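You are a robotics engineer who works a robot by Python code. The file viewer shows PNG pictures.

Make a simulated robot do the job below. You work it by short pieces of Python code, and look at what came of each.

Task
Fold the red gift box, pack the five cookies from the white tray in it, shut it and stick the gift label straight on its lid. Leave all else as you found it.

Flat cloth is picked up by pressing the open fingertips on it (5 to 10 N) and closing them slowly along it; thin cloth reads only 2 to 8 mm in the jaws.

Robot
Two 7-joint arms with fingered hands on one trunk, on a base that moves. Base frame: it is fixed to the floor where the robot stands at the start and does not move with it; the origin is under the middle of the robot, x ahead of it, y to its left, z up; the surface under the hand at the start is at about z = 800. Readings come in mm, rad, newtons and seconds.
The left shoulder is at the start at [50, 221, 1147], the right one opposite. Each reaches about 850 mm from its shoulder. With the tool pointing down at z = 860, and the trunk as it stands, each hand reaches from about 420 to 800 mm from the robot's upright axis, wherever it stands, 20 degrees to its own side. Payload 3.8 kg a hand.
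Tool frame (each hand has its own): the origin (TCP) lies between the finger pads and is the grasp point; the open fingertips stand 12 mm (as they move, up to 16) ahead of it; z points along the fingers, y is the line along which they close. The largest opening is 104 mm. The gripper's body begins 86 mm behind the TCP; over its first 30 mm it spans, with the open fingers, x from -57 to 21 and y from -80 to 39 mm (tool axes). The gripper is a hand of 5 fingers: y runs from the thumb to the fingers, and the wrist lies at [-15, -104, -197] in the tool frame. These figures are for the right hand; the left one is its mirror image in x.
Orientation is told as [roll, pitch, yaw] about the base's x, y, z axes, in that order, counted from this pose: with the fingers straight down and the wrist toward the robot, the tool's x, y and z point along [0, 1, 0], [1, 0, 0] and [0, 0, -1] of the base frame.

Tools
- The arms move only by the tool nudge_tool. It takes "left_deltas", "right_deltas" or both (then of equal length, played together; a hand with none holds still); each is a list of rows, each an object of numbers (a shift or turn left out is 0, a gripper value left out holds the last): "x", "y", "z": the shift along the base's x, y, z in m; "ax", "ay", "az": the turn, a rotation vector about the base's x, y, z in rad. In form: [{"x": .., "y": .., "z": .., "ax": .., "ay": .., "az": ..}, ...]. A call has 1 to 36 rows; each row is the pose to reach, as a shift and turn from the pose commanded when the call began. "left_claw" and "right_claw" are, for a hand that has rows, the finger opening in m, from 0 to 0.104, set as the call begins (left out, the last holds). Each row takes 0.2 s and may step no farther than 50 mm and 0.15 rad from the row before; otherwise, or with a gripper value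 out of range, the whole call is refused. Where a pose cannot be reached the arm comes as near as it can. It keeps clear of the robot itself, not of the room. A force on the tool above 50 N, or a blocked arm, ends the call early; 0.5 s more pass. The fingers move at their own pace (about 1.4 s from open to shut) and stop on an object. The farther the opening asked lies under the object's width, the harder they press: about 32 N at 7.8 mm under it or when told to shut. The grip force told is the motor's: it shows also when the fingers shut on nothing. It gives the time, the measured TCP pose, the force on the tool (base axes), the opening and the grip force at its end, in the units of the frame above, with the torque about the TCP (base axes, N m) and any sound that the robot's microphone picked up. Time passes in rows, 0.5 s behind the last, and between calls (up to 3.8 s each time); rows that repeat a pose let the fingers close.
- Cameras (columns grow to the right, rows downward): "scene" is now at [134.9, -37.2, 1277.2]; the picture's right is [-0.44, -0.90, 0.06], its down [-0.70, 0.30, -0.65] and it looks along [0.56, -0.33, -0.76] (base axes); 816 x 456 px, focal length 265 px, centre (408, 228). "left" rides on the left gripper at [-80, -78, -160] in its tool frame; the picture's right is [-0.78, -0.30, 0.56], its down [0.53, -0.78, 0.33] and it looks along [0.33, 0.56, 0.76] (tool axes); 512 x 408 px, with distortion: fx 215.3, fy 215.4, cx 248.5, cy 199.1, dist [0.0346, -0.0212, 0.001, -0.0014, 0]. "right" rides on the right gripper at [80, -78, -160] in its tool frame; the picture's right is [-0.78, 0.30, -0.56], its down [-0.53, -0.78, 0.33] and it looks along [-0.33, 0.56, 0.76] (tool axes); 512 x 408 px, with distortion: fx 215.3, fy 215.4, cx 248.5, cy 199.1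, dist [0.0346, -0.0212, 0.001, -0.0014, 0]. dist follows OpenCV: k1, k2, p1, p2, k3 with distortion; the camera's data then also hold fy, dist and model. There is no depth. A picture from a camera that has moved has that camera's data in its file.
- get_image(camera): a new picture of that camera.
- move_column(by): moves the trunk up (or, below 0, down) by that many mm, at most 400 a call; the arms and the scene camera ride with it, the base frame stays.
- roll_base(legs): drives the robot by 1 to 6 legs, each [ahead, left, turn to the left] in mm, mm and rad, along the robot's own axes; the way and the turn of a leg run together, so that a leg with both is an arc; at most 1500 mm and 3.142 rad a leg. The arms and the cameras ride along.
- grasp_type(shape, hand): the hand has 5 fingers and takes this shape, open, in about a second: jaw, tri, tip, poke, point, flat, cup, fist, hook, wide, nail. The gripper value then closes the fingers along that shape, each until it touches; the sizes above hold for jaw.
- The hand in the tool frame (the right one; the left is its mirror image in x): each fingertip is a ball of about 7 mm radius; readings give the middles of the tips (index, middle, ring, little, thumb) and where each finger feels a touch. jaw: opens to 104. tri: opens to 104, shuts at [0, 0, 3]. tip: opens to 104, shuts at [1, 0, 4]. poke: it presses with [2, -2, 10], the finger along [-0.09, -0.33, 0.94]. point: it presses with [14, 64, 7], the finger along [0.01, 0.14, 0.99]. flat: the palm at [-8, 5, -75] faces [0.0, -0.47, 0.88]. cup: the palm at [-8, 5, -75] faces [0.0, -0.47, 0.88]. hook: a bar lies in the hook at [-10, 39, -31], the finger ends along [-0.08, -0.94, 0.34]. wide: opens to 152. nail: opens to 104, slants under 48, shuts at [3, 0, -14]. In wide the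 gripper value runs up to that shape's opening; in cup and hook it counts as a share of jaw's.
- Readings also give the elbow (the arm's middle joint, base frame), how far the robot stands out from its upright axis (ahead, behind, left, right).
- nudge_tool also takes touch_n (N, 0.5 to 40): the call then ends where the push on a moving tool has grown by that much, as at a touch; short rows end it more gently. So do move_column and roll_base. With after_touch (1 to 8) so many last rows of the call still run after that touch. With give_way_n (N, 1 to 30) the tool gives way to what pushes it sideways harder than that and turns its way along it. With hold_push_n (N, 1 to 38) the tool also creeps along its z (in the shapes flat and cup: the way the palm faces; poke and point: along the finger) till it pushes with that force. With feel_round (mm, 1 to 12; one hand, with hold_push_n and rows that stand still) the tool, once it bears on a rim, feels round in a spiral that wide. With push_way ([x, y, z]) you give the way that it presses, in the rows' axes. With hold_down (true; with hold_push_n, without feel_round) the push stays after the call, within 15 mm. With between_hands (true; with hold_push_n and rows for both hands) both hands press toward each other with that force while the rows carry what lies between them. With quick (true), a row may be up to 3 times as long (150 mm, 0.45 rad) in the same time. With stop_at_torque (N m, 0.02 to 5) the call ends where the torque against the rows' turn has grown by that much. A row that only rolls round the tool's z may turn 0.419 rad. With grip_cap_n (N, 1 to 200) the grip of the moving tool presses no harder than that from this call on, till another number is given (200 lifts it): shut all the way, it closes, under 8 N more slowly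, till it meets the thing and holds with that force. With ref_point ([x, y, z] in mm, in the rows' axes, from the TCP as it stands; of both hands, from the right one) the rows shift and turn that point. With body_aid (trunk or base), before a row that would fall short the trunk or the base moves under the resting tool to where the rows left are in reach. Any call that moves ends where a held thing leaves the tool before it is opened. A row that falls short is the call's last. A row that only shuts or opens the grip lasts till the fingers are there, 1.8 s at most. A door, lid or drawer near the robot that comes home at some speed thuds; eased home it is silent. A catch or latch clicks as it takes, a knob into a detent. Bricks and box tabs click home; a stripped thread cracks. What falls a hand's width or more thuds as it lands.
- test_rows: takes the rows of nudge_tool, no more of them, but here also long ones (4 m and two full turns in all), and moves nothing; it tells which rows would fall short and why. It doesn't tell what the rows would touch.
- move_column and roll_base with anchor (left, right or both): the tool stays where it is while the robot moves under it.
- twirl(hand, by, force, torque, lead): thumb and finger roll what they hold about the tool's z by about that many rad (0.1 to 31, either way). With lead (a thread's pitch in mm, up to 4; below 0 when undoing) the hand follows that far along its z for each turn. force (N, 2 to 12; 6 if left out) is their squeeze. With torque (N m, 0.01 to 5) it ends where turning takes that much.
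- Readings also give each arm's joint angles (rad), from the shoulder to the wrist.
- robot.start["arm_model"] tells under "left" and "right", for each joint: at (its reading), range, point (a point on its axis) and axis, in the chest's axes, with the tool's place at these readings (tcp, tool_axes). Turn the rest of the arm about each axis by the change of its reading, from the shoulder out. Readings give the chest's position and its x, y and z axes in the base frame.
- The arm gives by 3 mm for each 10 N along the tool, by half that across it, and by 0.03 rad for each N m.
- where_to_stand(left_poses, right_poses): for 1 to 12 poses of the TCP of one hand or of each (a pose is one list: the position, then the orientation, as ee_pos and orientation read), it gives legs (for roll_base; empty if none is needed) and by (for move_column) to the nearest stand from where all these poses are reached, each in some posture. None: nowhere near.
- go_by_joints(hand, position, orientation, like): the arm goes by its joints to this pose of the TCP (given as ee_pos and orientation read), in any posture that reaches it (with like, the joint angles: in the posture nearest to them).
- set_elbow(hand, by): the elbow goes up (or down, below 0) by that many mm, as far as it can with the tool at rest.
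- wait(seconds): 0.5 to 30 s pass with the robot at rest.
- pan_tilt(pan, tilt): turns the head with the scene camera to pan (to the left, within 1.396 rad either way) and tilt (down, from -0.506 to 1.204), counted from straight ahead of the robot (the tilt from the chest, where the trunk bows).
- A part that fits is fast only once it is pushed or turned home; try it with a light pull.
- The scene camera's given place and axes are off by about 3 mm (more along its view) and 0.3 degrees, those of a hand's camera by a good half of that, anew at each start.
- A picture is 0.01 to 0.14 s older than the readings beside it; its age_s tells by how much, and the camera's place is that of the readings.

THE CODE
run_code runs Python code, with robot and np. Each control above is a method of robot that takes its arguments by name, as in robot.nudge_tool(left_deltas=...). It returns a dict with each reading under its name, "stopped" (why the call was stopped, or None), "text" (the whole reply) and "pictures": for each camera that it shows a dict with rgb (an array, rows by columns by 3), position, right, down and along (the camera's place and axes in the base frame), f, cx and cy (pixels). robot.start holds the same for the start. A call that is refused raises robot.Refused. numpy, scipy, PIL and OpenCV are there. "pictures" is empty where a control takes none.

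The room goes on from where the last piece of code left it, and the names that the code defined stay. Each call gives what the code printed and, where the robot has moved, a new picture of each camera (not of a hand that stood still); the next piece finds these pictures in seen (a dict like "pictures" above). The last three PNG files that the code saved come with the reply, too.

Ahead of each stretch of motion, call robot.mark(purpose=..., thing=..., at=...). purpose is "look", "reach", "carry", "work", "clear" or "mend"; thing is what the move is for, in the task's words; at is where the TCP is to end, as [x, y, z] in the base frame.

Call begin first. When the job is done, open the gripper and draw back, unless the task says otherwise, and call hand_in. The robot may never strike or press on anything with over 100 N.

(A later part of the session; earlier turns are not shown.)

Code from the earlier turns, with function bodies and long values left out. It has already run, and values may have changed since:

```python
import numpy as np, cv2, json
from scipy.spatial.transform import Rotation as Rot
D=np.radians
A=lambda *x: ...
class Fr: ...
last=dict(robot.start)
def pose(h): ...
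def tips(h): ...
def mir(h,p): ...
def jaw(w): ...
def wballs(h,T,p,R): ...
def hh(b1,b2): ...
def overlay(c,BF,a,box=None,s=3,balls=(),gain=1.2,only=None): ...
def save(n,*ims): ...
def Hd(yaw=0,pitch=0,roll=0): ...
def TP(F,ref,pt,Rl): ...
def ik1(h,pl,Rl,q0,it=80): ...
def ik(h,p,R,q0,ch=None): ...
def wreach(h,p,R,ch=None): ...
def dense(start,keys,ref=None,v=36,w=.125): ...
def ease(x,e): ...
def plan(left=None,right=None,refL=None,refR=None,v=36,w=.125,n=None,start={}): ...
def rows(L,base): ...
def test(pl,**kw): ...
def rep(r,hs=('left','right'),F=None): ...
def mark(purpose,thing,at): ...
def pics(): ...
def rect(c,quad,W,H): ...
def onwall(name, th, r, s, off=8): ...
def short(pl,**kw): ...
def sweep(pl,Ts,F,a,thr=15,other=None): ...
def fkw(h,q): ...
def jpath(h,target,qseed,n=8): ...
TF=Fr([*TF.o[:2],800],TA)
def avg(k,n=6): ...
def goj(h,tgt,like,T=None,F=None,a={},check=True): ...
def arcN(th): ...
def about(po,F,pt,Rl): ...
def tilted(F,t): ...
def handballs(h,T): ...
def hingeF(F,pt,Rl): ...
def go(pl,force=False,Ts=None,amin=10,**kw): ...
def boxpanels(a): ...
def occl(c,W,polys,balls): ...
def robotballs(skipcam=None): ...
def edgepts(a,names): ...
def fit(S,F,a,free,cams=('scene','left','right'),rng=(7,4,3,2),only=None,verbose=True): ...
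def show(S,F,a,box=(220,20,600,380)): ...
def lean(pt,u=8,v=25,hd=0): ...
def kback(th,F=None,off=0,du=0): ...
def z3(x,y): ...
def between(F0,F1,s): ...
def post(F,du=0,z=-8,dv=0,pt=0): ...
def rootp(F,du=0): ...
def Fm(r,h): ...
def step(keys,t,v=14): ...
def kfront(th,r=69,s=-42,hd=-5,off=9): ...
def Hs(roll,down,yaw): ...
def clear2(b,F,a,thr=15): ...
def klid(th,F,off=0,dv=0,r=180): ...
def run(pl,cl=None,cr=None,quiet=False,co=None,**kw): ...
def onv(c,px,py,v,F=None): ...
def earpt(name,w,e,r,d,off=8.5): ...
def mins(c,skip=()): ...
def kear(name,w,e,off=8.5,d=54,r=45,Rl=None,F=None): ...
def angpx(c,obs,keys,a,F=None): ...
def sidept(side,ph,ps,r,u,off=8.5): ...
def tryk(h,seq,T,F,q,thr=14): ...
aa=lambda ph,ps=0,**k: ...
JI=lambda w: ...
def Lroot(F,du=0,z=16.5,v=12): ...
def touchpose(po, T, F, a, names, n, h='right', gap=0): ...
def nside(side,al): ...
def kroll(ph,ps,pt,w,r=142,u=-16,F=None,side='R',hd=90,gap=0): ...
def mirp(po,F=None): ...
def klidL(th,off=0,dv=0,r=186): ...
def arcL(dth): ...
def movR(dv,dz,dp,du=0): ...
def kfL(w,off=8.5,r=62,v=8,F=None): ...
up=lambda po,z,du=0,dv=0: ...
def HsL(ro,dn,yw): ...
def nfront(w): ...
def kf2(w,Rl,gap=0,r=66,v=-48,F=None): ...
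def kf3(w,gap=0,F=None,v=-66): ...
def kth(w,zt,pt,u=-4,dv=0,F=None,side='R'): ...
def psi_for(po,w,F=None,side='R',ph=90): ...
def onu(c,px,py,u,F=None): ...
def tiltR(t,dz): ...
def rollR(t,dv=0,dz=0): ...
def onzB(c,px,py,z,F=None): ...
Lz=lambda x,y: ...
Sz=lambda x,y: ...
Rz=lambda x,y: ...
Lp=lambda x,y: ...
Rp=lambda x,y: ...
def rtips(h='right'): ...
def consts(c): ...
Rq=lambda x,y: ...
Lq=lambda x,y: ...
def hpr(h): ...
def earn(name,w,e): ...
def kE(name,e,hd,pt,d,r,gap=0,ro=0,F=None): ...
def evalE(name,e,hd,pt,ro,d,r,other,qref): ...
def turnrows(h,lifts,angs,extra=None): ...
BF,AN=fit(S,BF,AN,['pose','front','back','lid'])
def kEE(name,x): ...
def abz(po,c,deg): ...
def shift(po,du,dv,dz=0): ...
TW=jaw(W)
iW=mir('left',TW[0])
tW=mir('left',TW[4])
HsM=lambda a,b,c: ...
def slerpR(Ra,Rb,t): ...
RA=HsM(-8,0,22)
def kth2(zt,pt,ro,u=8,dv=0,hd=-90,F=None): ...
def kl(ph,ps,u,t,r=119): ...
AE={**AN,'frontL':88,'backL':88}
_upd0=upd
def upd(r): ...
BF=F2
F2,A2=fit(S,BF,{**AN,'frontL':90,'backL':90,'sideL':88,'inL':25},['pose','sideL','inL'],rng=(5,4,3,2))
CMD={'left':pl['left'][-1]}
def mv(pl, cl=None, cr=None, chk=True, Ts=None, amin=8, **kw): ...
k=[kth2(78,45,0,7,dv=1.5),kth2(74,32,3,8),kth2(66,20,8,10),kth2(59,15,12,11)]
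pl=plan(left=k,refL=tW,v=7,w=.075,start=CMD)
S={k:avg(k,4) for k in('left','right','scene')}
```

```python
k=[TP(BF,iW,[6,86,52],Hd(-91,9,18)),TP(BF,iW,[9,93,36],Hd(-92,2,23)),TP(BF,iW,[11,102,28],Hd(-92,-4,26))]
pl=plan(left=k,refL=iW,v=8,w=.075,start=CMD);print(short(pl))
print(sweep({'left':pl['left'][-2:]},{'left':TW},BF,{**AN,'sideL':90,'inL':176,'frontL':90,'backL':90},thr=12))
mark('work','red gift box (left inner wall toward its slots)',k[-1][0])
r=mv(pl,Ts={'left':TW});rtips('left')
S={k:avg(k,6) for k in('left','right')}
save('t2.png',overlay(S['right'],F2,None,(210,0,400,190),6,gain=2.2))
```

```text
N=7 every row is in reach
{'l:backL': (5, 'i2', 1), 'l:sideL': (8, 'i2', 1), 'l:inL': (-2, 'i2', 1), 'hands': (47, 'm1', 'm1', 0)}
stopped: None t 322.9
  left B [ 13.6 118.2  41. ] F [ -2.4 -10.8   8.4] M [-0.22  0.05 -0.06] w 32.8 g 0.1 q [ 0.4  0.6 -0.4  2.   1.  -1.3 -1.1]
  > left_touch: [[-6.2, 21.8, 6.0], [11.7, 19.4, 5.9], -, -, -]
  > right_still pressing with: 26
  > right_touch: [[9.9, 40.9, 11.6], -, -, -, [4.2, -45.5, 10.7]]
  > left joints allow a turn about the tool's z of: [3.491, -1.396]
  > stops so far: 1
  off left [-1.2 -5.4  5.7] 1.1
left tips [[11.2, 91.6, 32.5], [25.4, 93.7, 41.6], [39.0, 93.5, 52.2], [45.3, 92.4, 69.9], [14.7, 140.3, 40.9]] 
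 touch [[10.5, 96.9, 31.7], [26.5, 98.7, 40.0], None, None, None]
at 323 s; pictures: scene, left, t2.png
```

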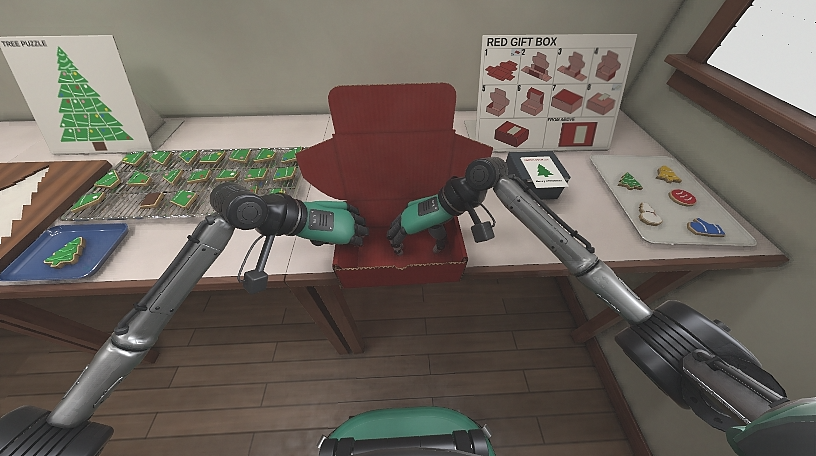

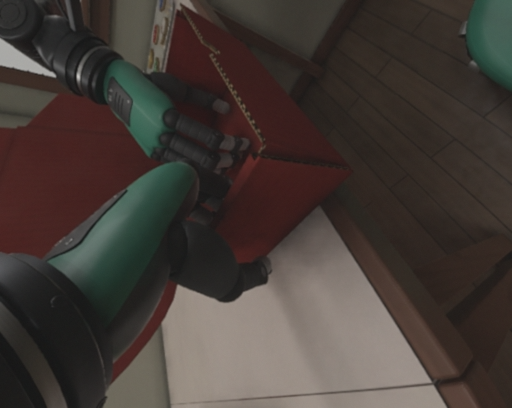

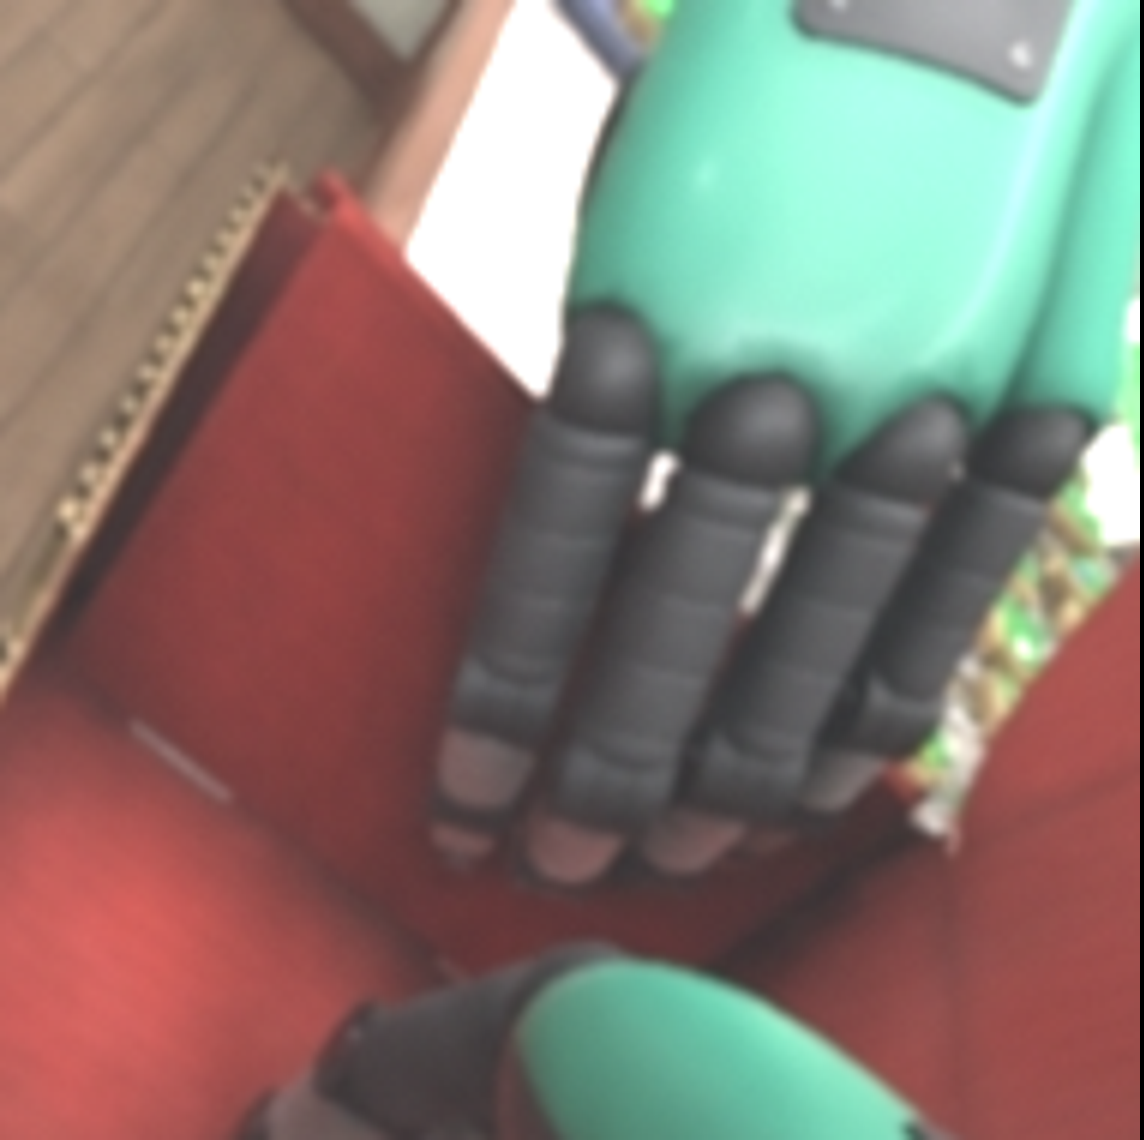

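```python
Rl=Hd(-92,-4,26)
k=[TP(BF,iW,[11,100,34],Rl),TP(BF,iW,[11,101,39],Rl),TP(BF,iW,[11,105,40],Rl),TP(BF,iW,[11,109,38],Rl)]
pl=plan(left=k,refL=iW,n=7,start=CMD)
mark('work','red gift box (left inner wall, tabs into slots)',k[-1][0])
r=mv(pl,Ts={'left':TW});rtips('left');rep(r,('right',))
S={k:avg(k,6) for k in('left','right')}
save('t2.png',overlay(S['right'],F2,None,(210,0,400,190),6,gain=2.2))
```

```text
stopped: None t 324.8
  left B [ 14.1 126.   45.1] F [-1.  -9.8 -0.8] M [-0.07  0.01  0.01] w 31.6 g 0.0 q [ 0.4  0.6 -0.4  2.1  1.  -1.3 -1.1]
  > left_touch: [[-7.4, 17.8, 4.9], [9.7, 16.4, 3.7], -, -, -]
  > right_still pressing with: 26
  > right_touch: [[10.5, 45.1, 11.2], [-6.1, 37.6, 11.6], -, -, [4.0, -38.2, 11.4]]
  > left joints allow a turn about the tool's z of: [3.491, -1.396]
  > stops so far: 1
  off left [-0.8 -4.6 -0.2] 0.6
left tips [[10.2, 102.9, 38.3], [25.0, 104.7, 46.3], [39.6, 101.2, 55.9], [46.0, 99.9, 73.6], [15.2, 148.1, 45.2]] 
 touch [[9.5, 108.7, 36.3], [24.2, 109.4, 45.1], None, None, None]
stopped: None t 324.8
  right B [  0.  -36.8  13.2] F [ 0.6  3.6 27.2] M [-0.47  0.09  0.01] w 60.6 g 0.6 q [ 0.7  0.5 -0.7  1.7  1.2 -1.4 -0.8]
  > left_touch: [[-7.4, 17.8, 4.9], [9.7, 16.4, 3.7], -, -, -]
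  > right_still pressing with: 26
  > right_touch: [[10.5, 45.1, 11.2], [-6.1, 37.6, 11.6], -, -, [4.0, -38.2, 11.4]]
  > left joints allow a turn about the tool's z of: [3.491, -1.396]
  > stops so far: 1
at 325 s; pictures: scene, left, t2.png
```

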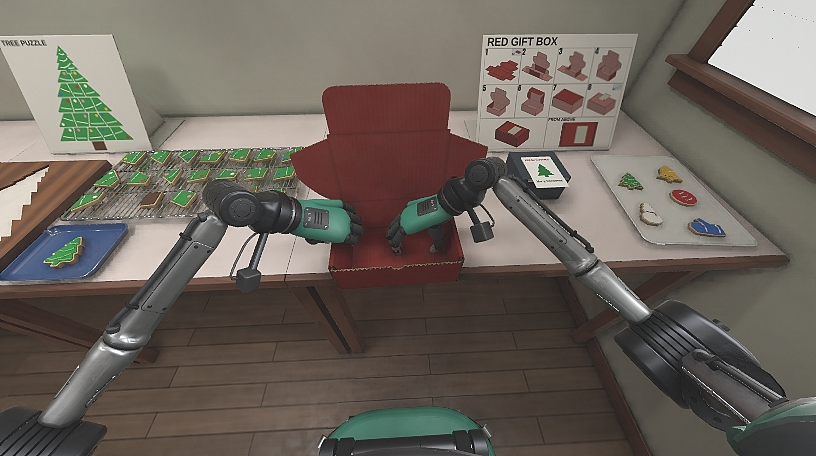

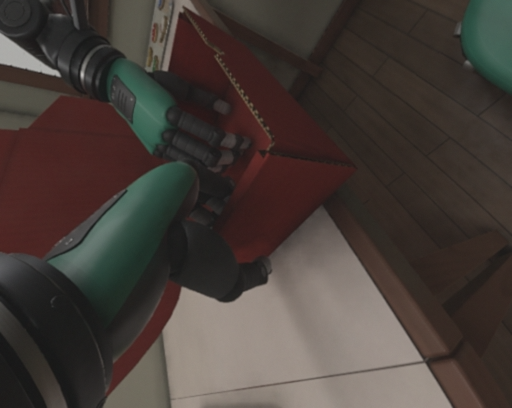

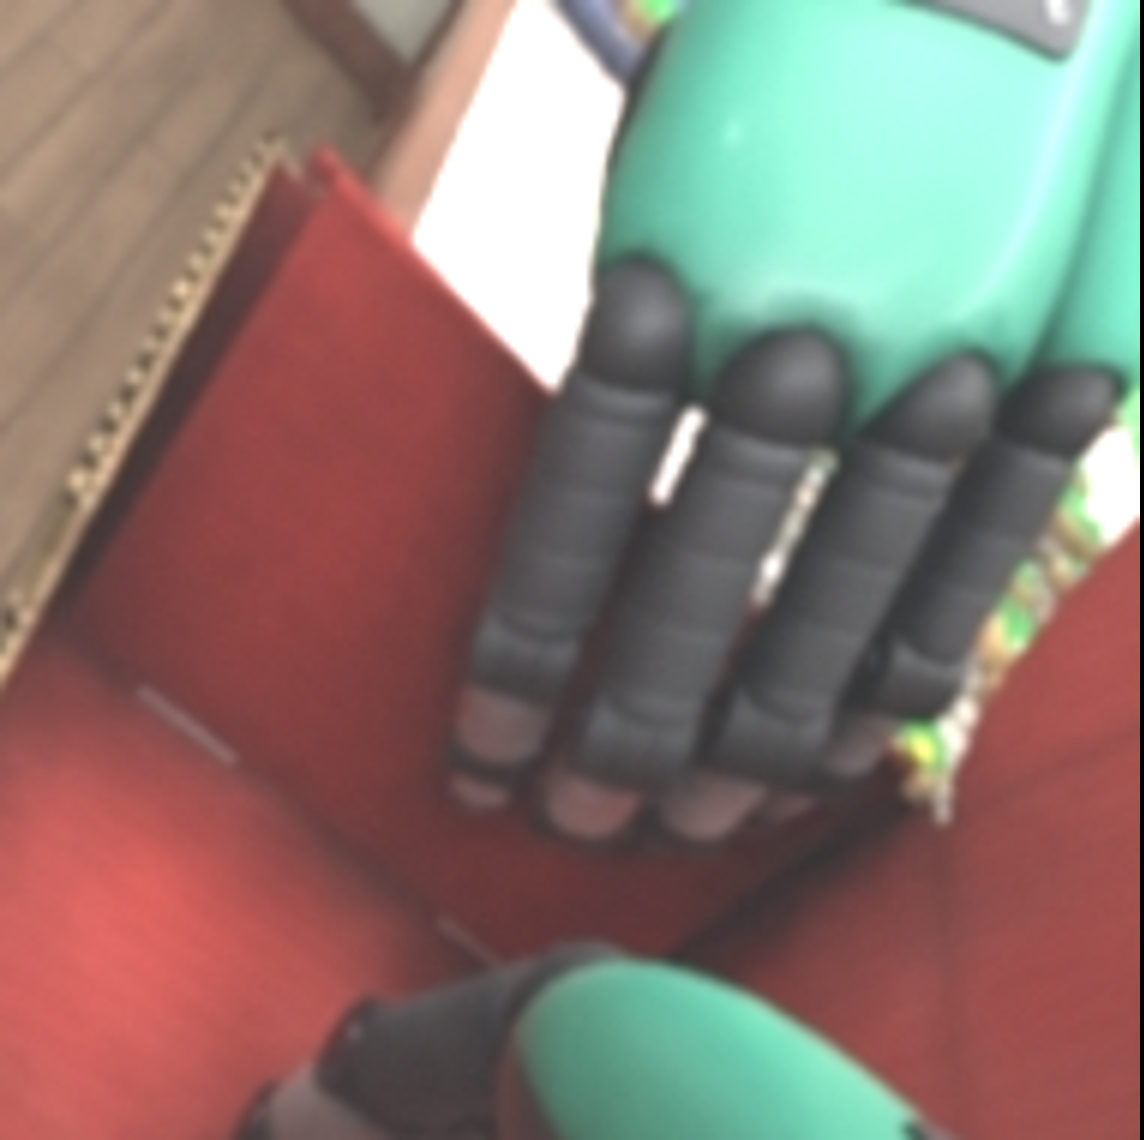

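```python
S={k:avg(k,6) for k in('left','right','scene')}
F2,A2=fit(S,BF,{**AN,'frontL':90,'backL':90,'sideL':89,'inL':172},['pose','front','back'],rng=(9,6,4,3,2));print(BF.l(F2.o),F2.deg-BF.deg)
Rq=lambda x,y:(S['right'],210+x/6-.5,y/6-.5)
print([onzB(*Rq(*q),4,F2).round(1) for q in((140,690),(234,762),(440,920))])
p,R=pose('left');print([F2.l(p+R@t).round(1) for t in tips('left')],[F2.l(p+R@np.array(t)).round(1) for t in last['left_touch'][:2]])
show(S,F2,A2)
```

```text
fit: table [41.8 23.   0.5] yaw 2.35 {'front': '86.7±0.2', 'back': '86.5±0.1'} {'scene': 317, 'left': 88, 'right': 53} med 0.31
[2.49292092 7.79968999 0.        ] 1.5512727261400734
[array([-53.7,  99.1,   4. ]), array([-30.2,  99.2,   4. ]), array([27.9, 99.3,  4. ])]
[array([10.2, 94.8, 38.3]), array([25.2, 96.3, 46.3]), array([39.6, 92.3, 55.9]), array([46. , 90.9, 73.6]), array([ 16.5, 139.9,  45.2])] [array([  9.7, 100.7,  36.3]), array([ 24.5, 101. ,  45.1])]
at 325 s; pictures: t1.png, t2.png
```

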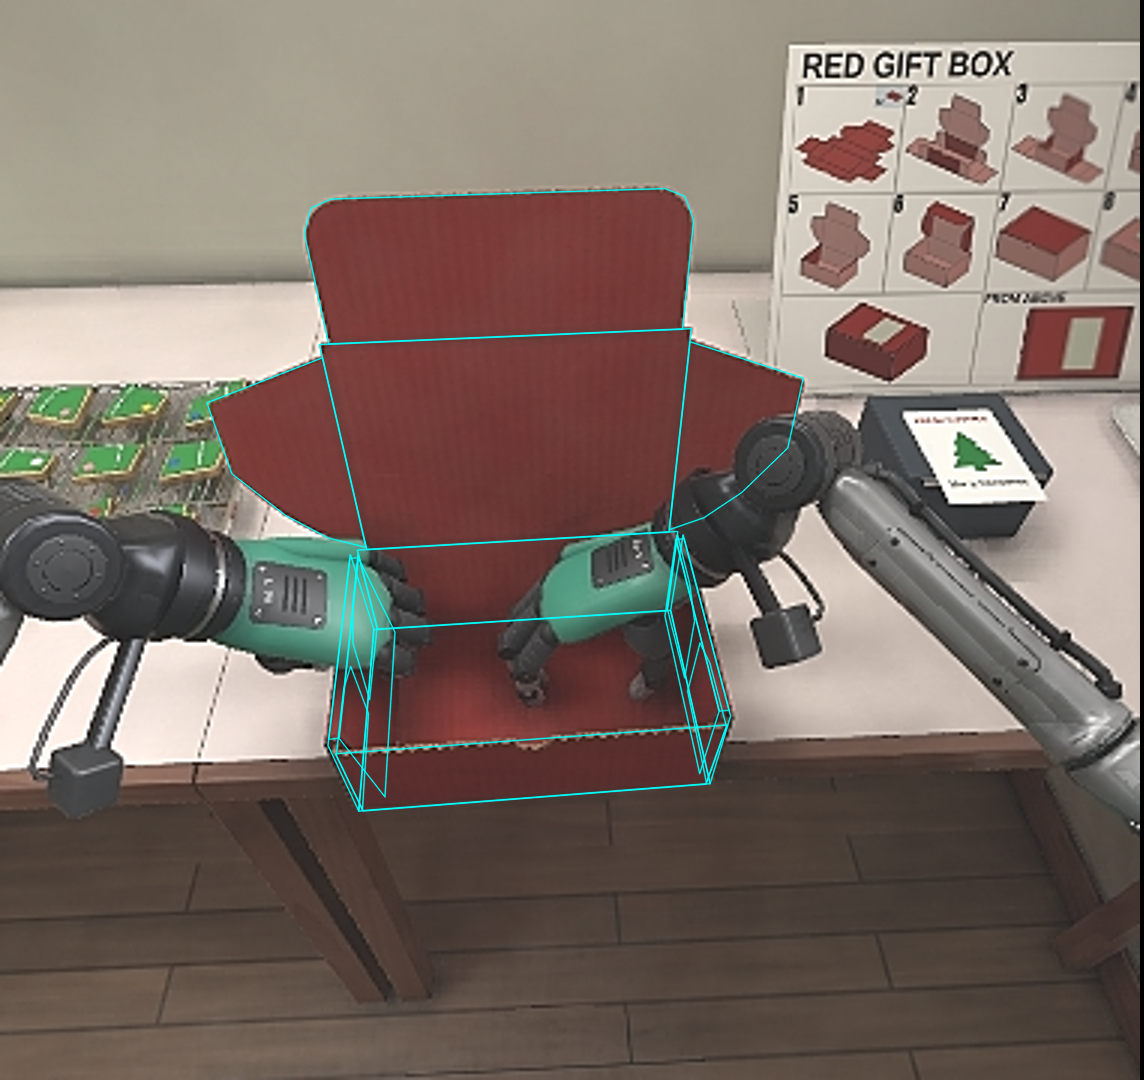

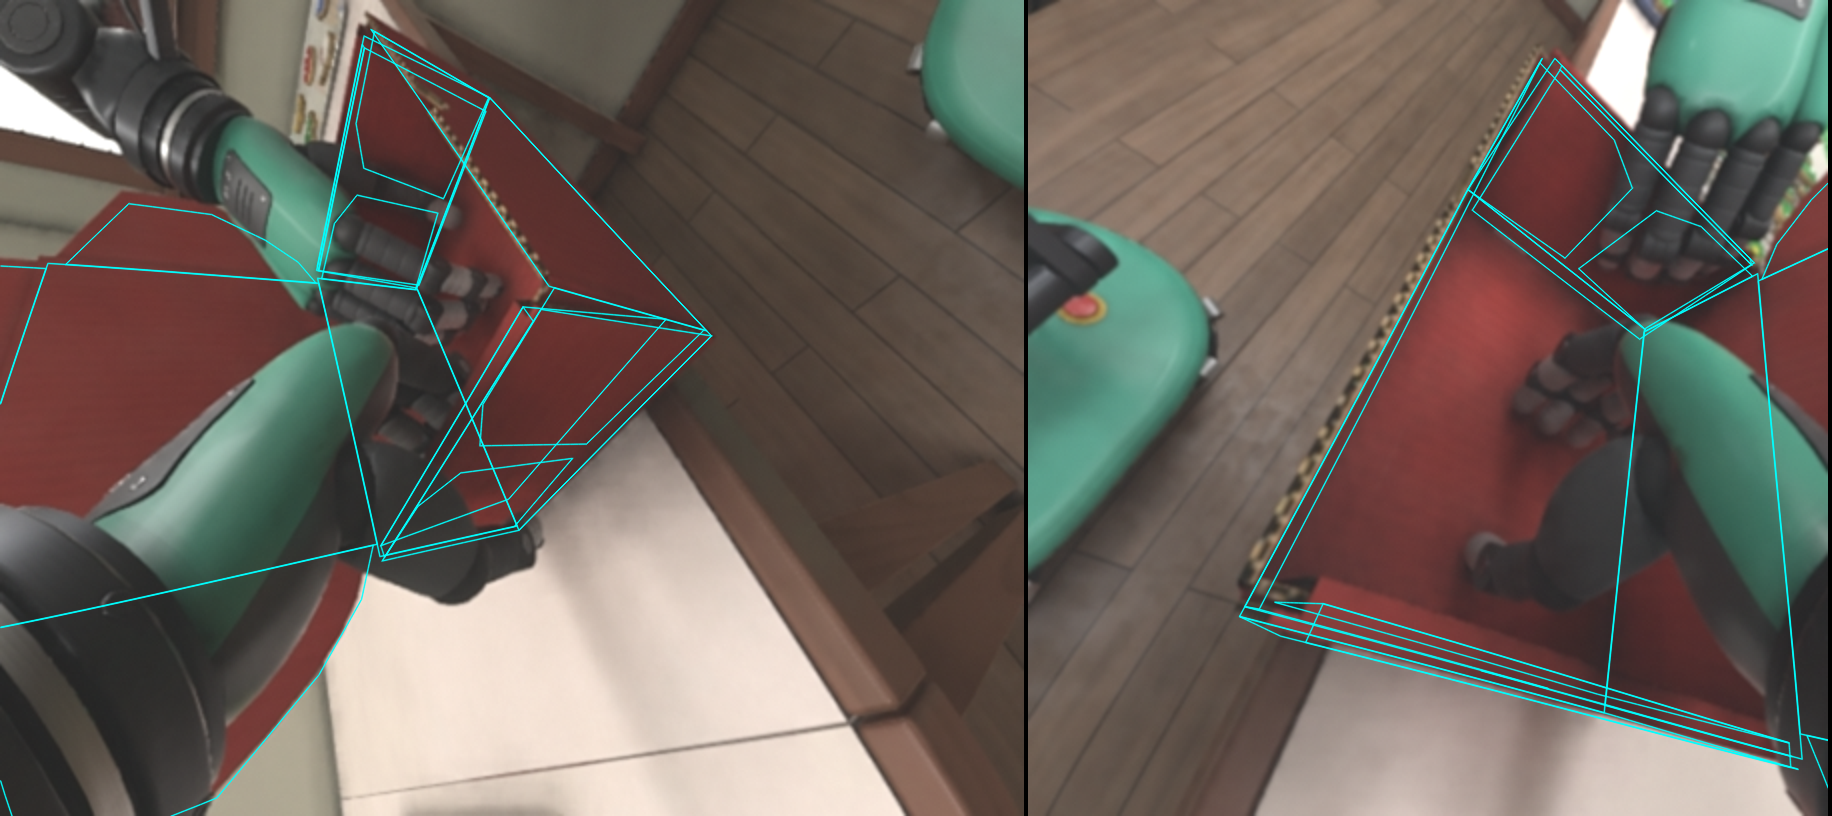

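```python
BF=Fr(F2.w([0,-1,0]),F2.deg);AN.update(sideL=90,inL=172,frontL=90,backL=90)
k=[TP(BF,iW,[10,91,34],Hd(-93,-2,22)),TP(BF,iW,[8,88,20],Hd(-93,1,15))]
pl=plan(left=k,refL=iW,n=5,start=CMD);print(sweep({'left':pl['left'][-1:]},{'left':TW},BF,AN,thr=12))
mark('work','red gift box (pinch left wall shut)',k[-1][0])
r=mv(pl,Ts={'left':TW});rtips('left')
r=mv({'left':[CMD['left']]*6},cl=0,chk=False,grip_cap_n=200);rtips('left')
S={k:avg(k,6) for k in('left','right')}
save('t2.png',overlay(S['right'],F2,None,(210,0,400,190),6,gain=2.2))
```

```text
{'l:base': (11, 'i2', 0), 'l:backL': (9, 't2', 0), 'l:sideL': (7, 't2', 0), 'l:ridgeL': (12, 't1', 0), 'l:inL': (6, 'i2', 0), 'hands': (40, 'r1', 'r1', 0)}
stopped: None t 326.3
  left B [ 12.4 111.2  25.8] F [ 0.2 -1.6  1.7] M [-0.03 -0.01  0.03] w 29.8 g 0.0 q [ 0.5  0.6 -0.4  1.9  1.1 -1.4 -1.1]
  > left_touch: [[-7.2, 12.9, 4.1], -, -, -, -]
  > right_still pressing with: 26
  > right_touch: [[10.2, 42.5, 11.2], [-6.9, 38.2, 12.3], -, -, [4.1, -38.5, 10.9]]
  > left joints allow a turn about the tool's z of: [2.793, -1.745]
  > stops so far: 1
  off left [-1.7  1.4  1. ] 0.6
left tips [[7.1, 93.1, 21.4], [23.4, 88.5, 25.1], [38.7, 86.0, 33.1], [48.4, 85.6, 49.3], [14.2, 133.2, 24.2]] 
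 touch [[5.8, 98.6, 20.1], None, None, None, None]
stopped: None t 328.6
  left B [ 13.  114.3  22.1] F [0.  7.9 0.1] M [-0.01  0.04 -0.07] w 10.8 g 32.3 q [ 0.5  0.6 -0.4  1.9  1.1 -1.4 -1.1]
  > left_mean force: [1.19, 3.86, 0.28]
  > left_touch: [[-5.5, 6.1, 2.2], [10.4, 4.6, 2.0], [27.5, 4.6, -1.0], -, [0.2, -4.3, 0.5]]
  > right_mean force: [0.34, 1.46, 27.03]
  > right_still pressing with: 26
  > right_touch: [[10.0, 42.3, 10.5], [-6.7, 36.2, 11.8], -, -, [4.3, -41.6, 10.2]]
  > left joints allow a turn about the tool's z of: [2.793, -1.745]
  > stops so far: 1
  off left [-1.1  4.5 -2.7] 0.5
left tips [[8.4, 104.1, 18.6], [23.8, 103.4, 23.6], [38.1, 103.6, 30.2], [49.7, 99.9, 44.4], [12.5, 121.8, 20.9]] 
 touch [[8.0, 108.4, 18.6], [23.3, 109.1, 23.0], [39.0, 108.3, 30.4], None, [13.6, 118.6, 21.6]]
at 329 s; pictures: scene, left, t2.png
```

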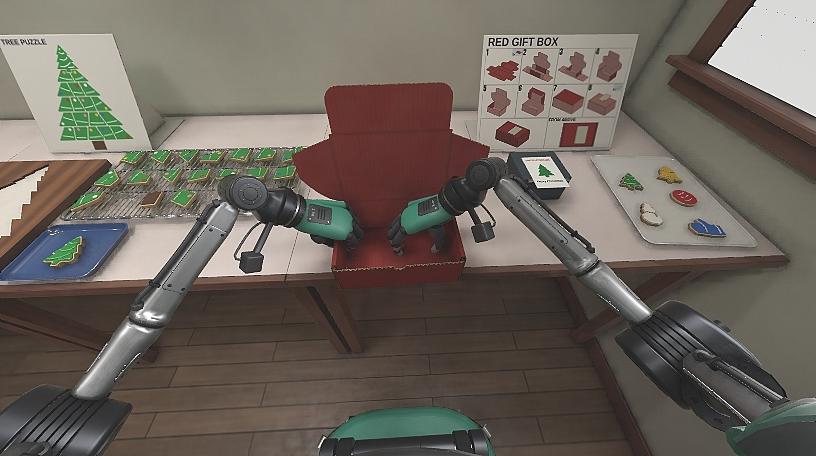

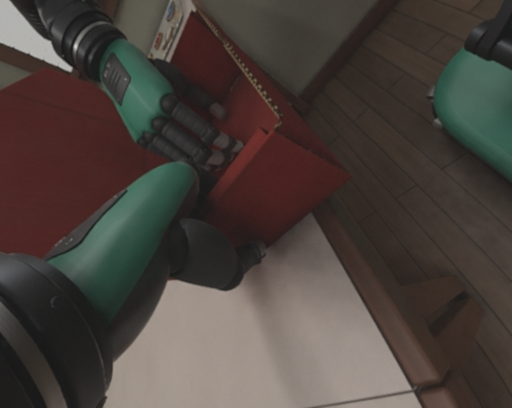

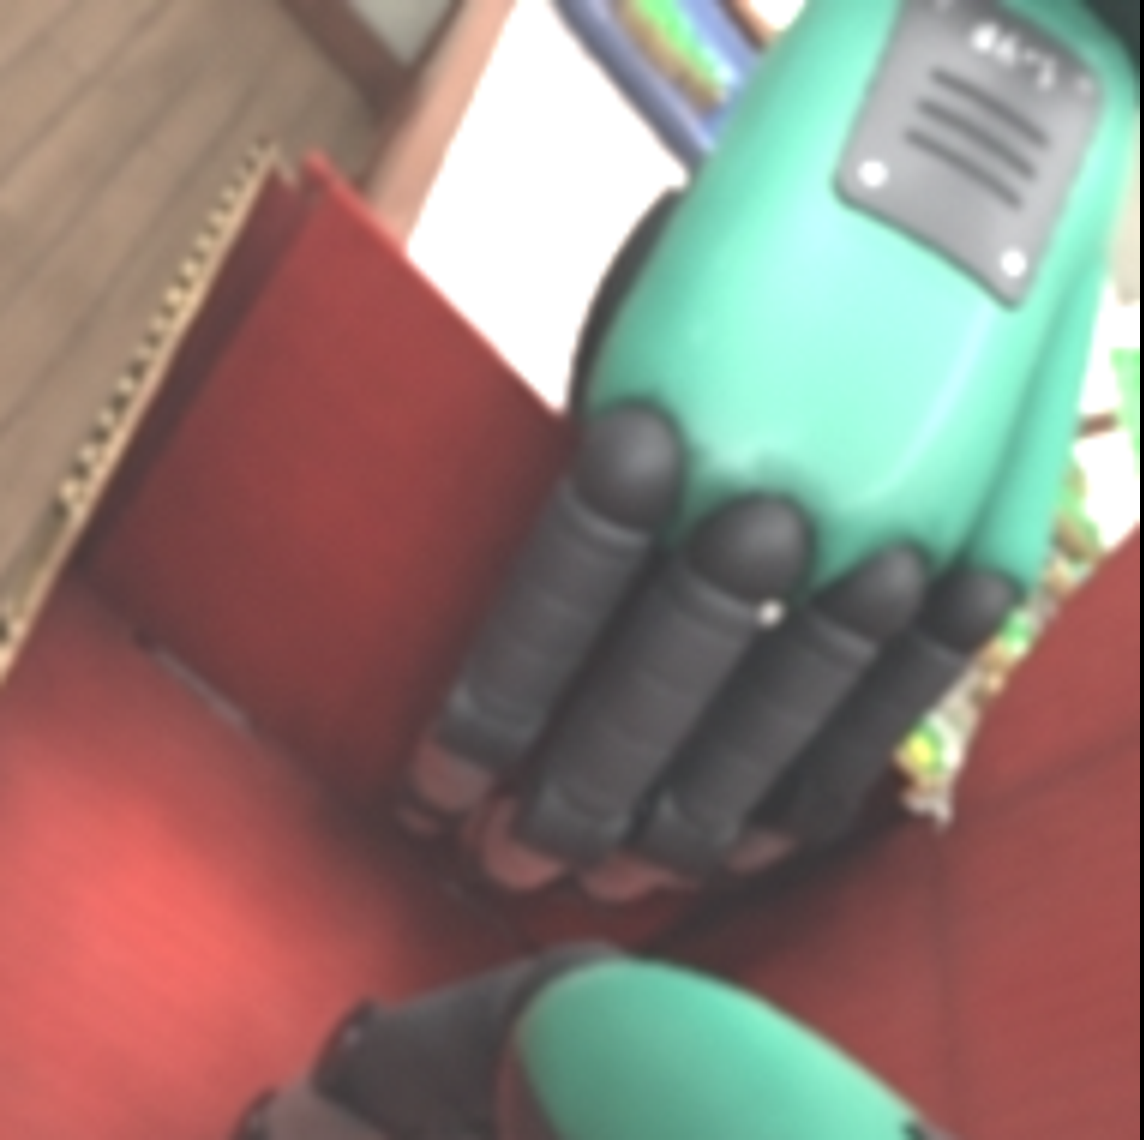

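```python
p0=pose('left');T=tips('left');pc=(T[0]+T[4])/2;pcB=BF.l(p0[0]+p0[1]@pc);print(pcB,hpr('left'))
k=[TP(BF,pc,pcB+[0,.5,1],Hd(-93,5,26))]
pl=plan(left=k,refL=pc,n=5,start=CMD)
mark('work','red gift box (press ridge, tabs into slots)',k[-1][0])
r=mv(pl,grip_cap_n=22,chk=False);rtips('left')
if 'click' not in r['text']:
    r=upd(robot.nudge_tool(left_deltas=[{}]*8,hold_push_n=36,push_way=[0,0,-1]));rep(r);rtips('left');print(hpr('left'))
S={k:avg(k,6) for k in('left','right')}
save('t2.png',overlay(S['right'],F2,None,(210,0,400,190),6,gain=2.2))
```

```text
[ 10.41951128 112.95211108  19.76408314] (np.float64(-93.0), np.float64(0.6), np.float64(15.4))
stopped: None t 330.0
  left B [ 13.5 116.1  23.6] F [ 3.9 -1.5  0.8] M [0.21 0.48 0.02] w 10.9 g 21.9 q [ 0.3  0.6 -0.3  2.   1.1 -1.2 -1.2]
  > left_touch: [[-5.9, 6.7, 2.0], [10.4, 5.6, 3.0], [26.9, 5.5, -0.9], -, [-0.4, -2.9, 2.4]]
  > right_still pressing with: 26
  > right_touch: [[10.1, 41.8, 12.2], [-7.4, 37.7, 13.1], -, -, [3.4, -39.9, 10.5]]
  > left joints allow a turn about the tool's z of: [3.665, -1.222]
  > stops so far: 1
left tips [[7.7, 104.9, 20.0], [23.4, 103.2, 26.5], [38.4, 104.5, 36.2], [45.3, 102.8, 53.0], [15.4, 123.9, 22.3]] 
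 touch [[8.4, 109.5, 19.7], [23.6, 109.7, 25.8], [36.8, 109.5, 36.5], None, [14.4, 118.7, 21.1]]
stopped: None t 331.8
  left B [ 12.7 115.3  20.9] F [ 0.4  1.7 36.8] M [0.54 0.86 0.31] w 9.4 g 21.7 q [ 0.3  0.6 -0.3  2.   1.1 -1.2 -1.2]
  right B [ -4.2 -44.8  15. ] F [ 3.2  2.9 25.7] M [-0.39  0.05 -0.07] w 59.8 g 0.4 q [ 0.7  0.5 -0.7  1.7  1.2 -1.4 -0.8]
  > left_mean force: [1.78, -0.3, 26.79]
  > left_touch: [[-6.2, 6.3, 1.9], [10.7, 6.7, 3.2], [28.0, 5.1, -1.4], [41.8, 5.8, -13.2], [1.3, -4.0, 1.7]]
  > right_mean force: [2.55, 1.72, 25.54]
  > right_still pressing with: 26
  > right_touch: [[10.2, 43.0, 11.3], [-7.3, 37.0, 11.8], -, -, [3.0, -39.4, 10.9]]
  > left joints allow a turn about the tool's z of: [3.665, -1.222]
  > heard: click, click
  > stops so far: 1
left tips [[8.4, 105.6, 16.9], [24.3, 104.3, 23.8], [37.6, 104.0, 33.7], [44.8, 104.3, 51.4], [14.5, 122.8, 19.9]] 
 touch [[7.5, 109.1, 16.9], [23.2, 108.0, 23.2], [36.8, 109.4, 34.9], [44.0, 109.3, 51.6], [14.9, 119.1, 19.7]]
(np.float64(-92.3), np.float64(4.5), np.float64(26.2))
at 332 s; pictures: scene, left, t2.png
```

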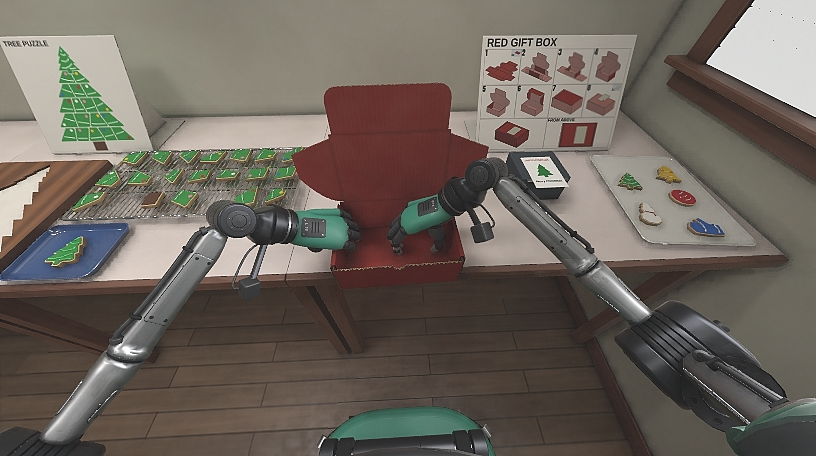

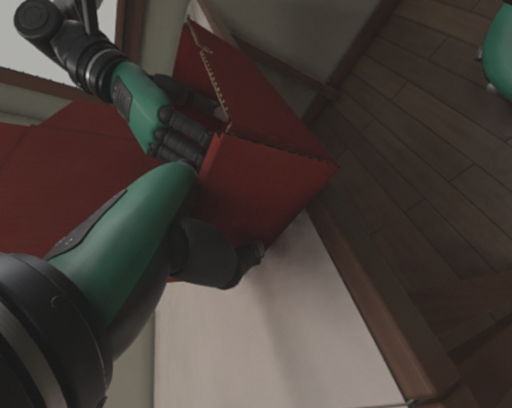

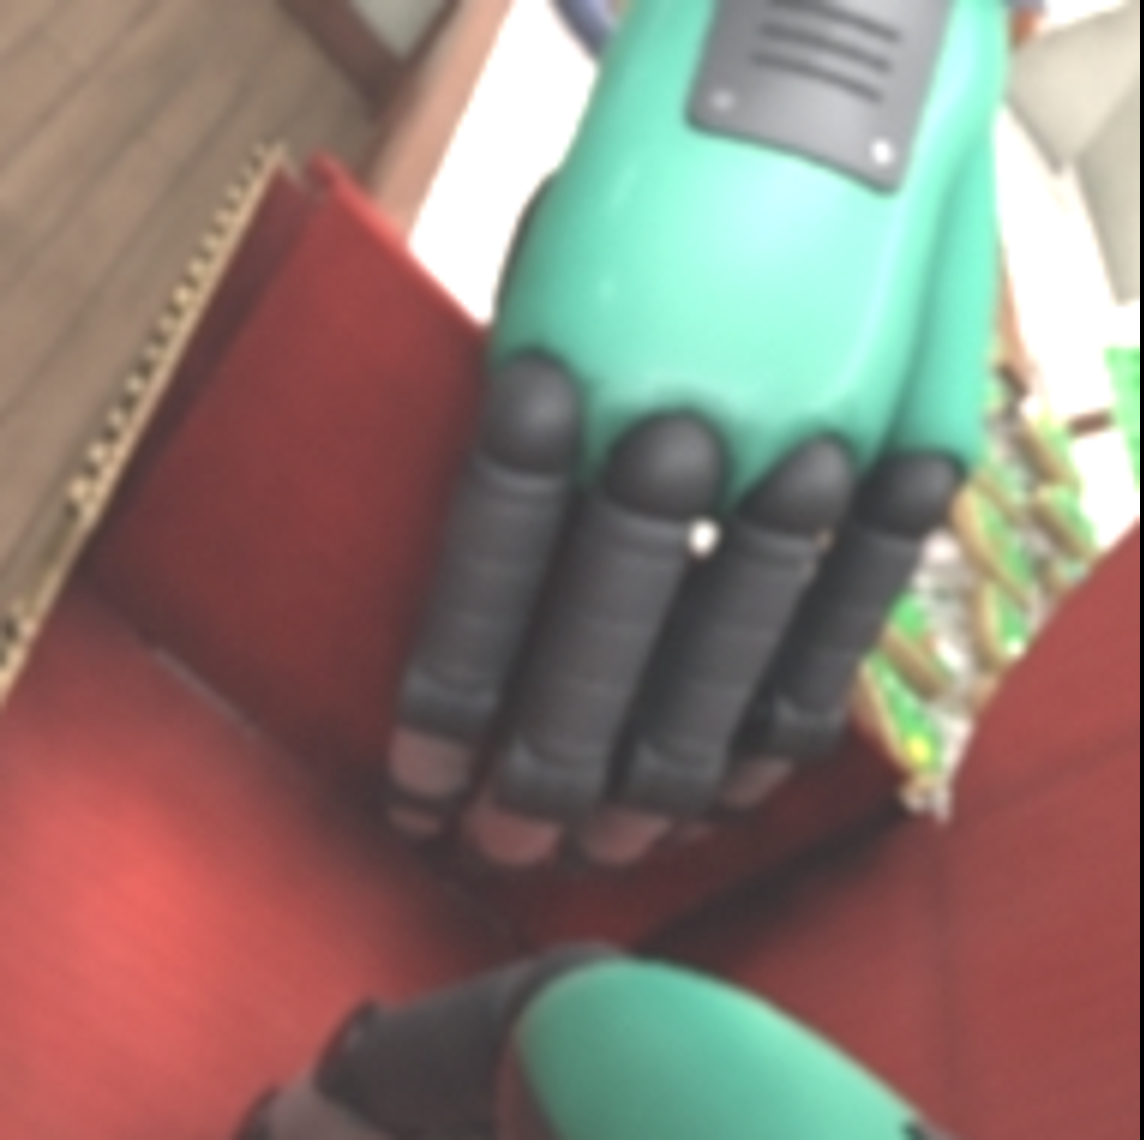

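```python
from scipy.optimize import least_squares
CMD['left']=(pose('left')[0]-[0,0,19],pose('left')[1]);CMD['right']=(pose('right')[0]-[0,0,14.5],pose('right')[1])
S={k:avg(k,6) for k in('left','right','scene')}
AN.update(inL=180,sideL=90)
BF,AN=fit(S,BF,AN,['pose','front','back','lid','tuck','dustL','dustR'],rng=(7,4,3,2))
def lidgeo(a):
    lb=D(90-a['back']);h1=A(77.6+82.5*np.sin(lb),0,1+82.5*np.cos(lb));ll=D(90-a['back']-a['lid']);e=A(np.sin(ll),0,np.cos(ll));n=A(np.cos(ll),0,-np.sin(ll))
    return h1,e,n   # hinge, along the lid, outward normal
h1,e_,n_=lidgeo(AN);h2=h1+151*e_;print(h1,h2)
W=50;TW=jaw(W)
def ktuck(f,r,gi,gt,s=128,hd=76,vt=-88,x0=(70,10)):
    d=e_*np.cos(D(f))-n_*np.sin(D(f));nn=n_*np.cos(D(f))+e_*np.sin(D(f))
    pi=h2+r*d+(8.5+gi)*nn;pt=h1+s*e_-(8.5+gt)*n_;pt[1]=vt
    def res(x):
        q=pt+Hd(hd,x[0],x[1])@(TW[0]-TW[4]);return [(q-pi)[0],(q-pi)[2]]
    o=least_squares(res,x0);return TP(BF,TW[4],pt,Hd(hd,*o.x)),o.x.round(),round(o.cost,1)
seq=[]
for f,r,gi,gt in((0,30,9,6),(0,34,0,0),(25,36,0,0),(50,40,0,0),(75,42,0,0),(100,44,0,0)):
    po,x,c=ktuck(f,r,gi,gt);seq.append(((f,x.tolist(),c,BF.l(po[0]+po[1]@TW[0]).round().tolist()),po,{**AN,'tuck':f}))
q=tryk('right',seq,TW,BF,np.array(last['right_joint angles']),10)
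for nm,p_ in(('green',(370,-760)),('yellow',(355,-885)),('red',(278,-840)),('snow',(262,-703)),('blue',(190,-795))): print(nm,TF.l(A(*p_,808)).round())
```

```text
fit: table [42.  21.3  0.5] yaw 2.16 {'front': '86.2±0.3', 'back': '88.1±0.7', 'lid': '-4.3±1.0', 'tuck': '-1.6±1.4', 'dustL': '2.4±0.8', 'dustR': '9.5±1.7'} {'scene': 325, 'left': 82, 'right': 82} med 0.24
[80.31005575  0.         83.45547646] [ 96.59488478   0.         233.57477683]
(0, [64.0, 38.0], np.float64(0.0), [117.0, -67.0, 262.0]) [ 0.7  0.3 -0.1  1.4  1.9 -1.2 -0.6] e 0 0.0 mg 0.69 wr 509 elb [-210. -280.  130.] {'lid:t2': 5, 'tuck:i2': 9, 'dustR:t1': 4, 'dustR:t2': 5}
(0, [62.0, 22.0], np.float64(0.0), [109.0, -61.0, 266.0]) [ 0.7  0.3 -0.1  1.4  1.9 -1.2 -0.8] e 0 0.0 mg 0.68 wr 511 elb [-200. -280.  140.] {'lid:t2': 0, 'tuck:i1': -5, 'tuck:i2': -2, 'dustR:t1': 4, 'dustR:t2': 2}
(25, [65.0, 6.0], np.float64(0.0), [93.0, -61.0, 270.0]) [ 0.7  0.2 -0.   1.5  1.9 -1.3 -1.1] e 0 0.0 mg 0.64 wr 504 elb [-210. -270.  130.] {'lid:t2': -1, 'tuck:i1': -1, 'tuck:i2': 0, 'dustR:t1': 6, 'dustR:t2': 4}
(50, [66.0, -12.0], np.float64(0.0), [75.0, -57.0, 268.0]) [ 0.6  0.2 -0.   1.5  1.9 -1.4 -1.4] e 0 0.0 mg 0.61 wr 498 elb [-210. -260.  120.] {'lid:t2': -1, 'tuck:i1': 4, 'tuck:i2': 0, 'dustR:t1': 9, 'dustR:t2': 5}
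(75, [61.0, -31.0], np.float64(0.0), [61.0, -48.0, 257.0]) [ 0.6  0.2 -0.   1.6  1.8 -1.4 -1.6] e 0 0.0 mg 0.64 wr 477 elb [-220. -270.  120.] {'lid:t2': -1, 'tuck:i2': 0, 'dustR:t2': 7}
(100, [54.0, -52.0], np.float64(0.0), [52.0, -39.0, 239.0]) [ 0.5  0.3 -0.   1.8  1.7 -1.3 -1.9] e 0 0.0 mg 0.67 wr 443 elb [-240. -280.  110.] {'lid:t2': -1, 'tuck:i2': 0, 'tuck:t2': 5, 'dustR:t2': 9}
green [ 240. -614.    8.]
yellow [ 263. -738.    8.]
red [ 176. -718.    8.]
snow [ 120. -592.    8.]
blue [  79. -701.    8.]
at 332 s; pictures: none, as the robot has not moved
```

```python
W=54;TW=jaw(W)
KT=[ktuck(f,r,gi,gt,hd=hd,vt=vt,s=s)[0] for f,r,gi,gt,hd,vt,s in((0,30,11,15,84,-152,128),(0,30,10,9,84,-110,128),(0,32,6,3,84,-84,128),(8,35,0,0,83,-84,128),(28,37,0,0,81,-84,128),(52,40,0,0,78,-85,128),(76,42,0,0,76,-86,127),(100,44,0,0,74,-88,126))]
p0=pose('right')
pre=up(KT[0],-6,-42,-4)
k=[up(p0,50,0,4),(BF.w([-6,-55,128]),BF.R@Hd(86,14,5)),(BF.w([20,-112,200]),BF.R@Hd(85,38,20)),pre]+KT[:3]
pl=plan(right=k,v=30,start={'right':p0});print(short(pl))
print(sweep({'right':pl['right'][1:]},{'right':TW},BF,AN,thr=12))
for x in KT: print(BF.l(x[0]+x[1]@TW[0]).round(),BF.l(x[0]+x[1]@TW[4]).round())
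print(clear2(wballs('right',TW,*KT[2]),BF,AN,12),clear2(wballs('right',TW,*KT[3]),BF,{**AN,'tuck':8},12))
```

```text
N=21 every row is in reach
{'hands': (63, 'palm', 'i1', 0), 'r:lid': (1, 't2', 19), 'r:tuck': (6, 'i2', 19), 'r:dustR': (-3, 't2', 19)}
[ 119. -140.  261.] [  71. -152.  213.]
[118. -84. 261.] [  77. -110.  213.]
[114. -51. 264.] [ 83. -84. 212.]
[104. -49. 269.] [ 86. -84. 212.]
[ 91. -49. 271.] [ 86. -84. 212.]
[ 74. -46. 268.] [ 86. -85. 212.]
[ 60. -40. 256.] [ 86. -86. 211.]
[ 52. -35. 239.] [ 85. -88. 210.]
{'lid:t2': 0, 'tuck:i1': 11, 'tuck:i2': 5, 'tuck:t2': 9, 'dustR:t1': 0, 'dustR:t2': -3} {'lid:t2': -1, 'tuck:i1': 2, 'tuck:i2': 0, 'tuck:t2': 8, 'dustR:t1': 2, 'dustR:t2': -2}
at 332 s; pictures: scene
```

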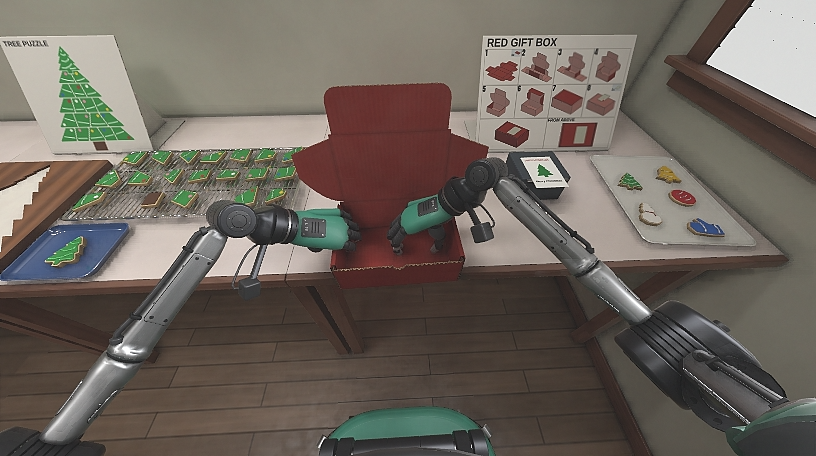

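```python
mark('reach','red gift box (tuck flap)',k[-1][0])
r=mv(pl,cr=W,Ts={'right':TW});rtips('right');rep(r,('left',))
S={k:avg(k,4) for k in('left','right','scene')}
F2,A2=fit(S,BF,AN,['pose','back','lid','tuck','dustL','dustR'],rng=(7,4,3,2));show(S,F2,A2)
```

```text
stopped: stopped in row 3 (right hand): the held thing left the tool; the commanded pose is now the measured one t 332.8
  right B [ -4.1 -43.6  33.8] F [0.2 0.4 0.3] M [0.03 0.02 0.01] w 52.4 g 0.1 q [ 0.7  0.5 -0.7  1.7  1.2 -1.4 -0.8]
  > left_touch: [[-6.3, 7.4, 3.2], [11.2, 6.0, 3.8], [27.9, 4.6, 0.1], -, [0.6, -3.5, 2.1]]
  > right joints allow a turn about the tool's z of: [2.443, -2.618]
  > stops so far: 1
  > stopped in row 3 (right hand): the held thing left the tool; the commanded pose is now the measured one
  off right [-106.    26.5 -204. ] 67.3
right tips [[-8.0, -9.4, 31.1], [10.4, -10.8, 29.7], [27.1, -10.9, 34.4], [40.6, -10.1, 47.3], [-7.0, -76.8, 29.9]] 
 touch [None, None, None, None, None]
stopped: stopped in row 3 (right hand): the held thing left the tool; the commanded pose is now the measured one t 332.8
  left B [ 16.1 115.9  20.1] F [ 1.4 -0.1  4.5] M [ 0.08  0.14 -0.03] w 8.6 g 22.2 q [ 0.3  0.6 -0.3  2.   1.1 -1.2 -1.2]
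  > left_touch: [[-6.3, 7.4, 3.2], [11.2, 6.0, 3.8], [27.9, 4.6, 0.1], -, [0.6, -3.5, 2.1]]
  > right joints allow a turn about the tool's z of: [2.443, -2.618]
  > stops so far: 1
  > stopped in row 3 (right hand): the held thing left the tool; the commanded pose is now the measured one
fit: table [45.2 23.2  0.5] yaw 3.09 {'back': '85.0±0.8', 'lid': '-3.8±1.4', 'tuck': '-18.3±2.5', 'dustL': '10.3±1.4', 'dustR': '43.1±4.3'} {'scene': 274, 'left': 61, 'right': 70} med 0.34
at 333 s; pictures: scene, right, t1.png, t2.png
```

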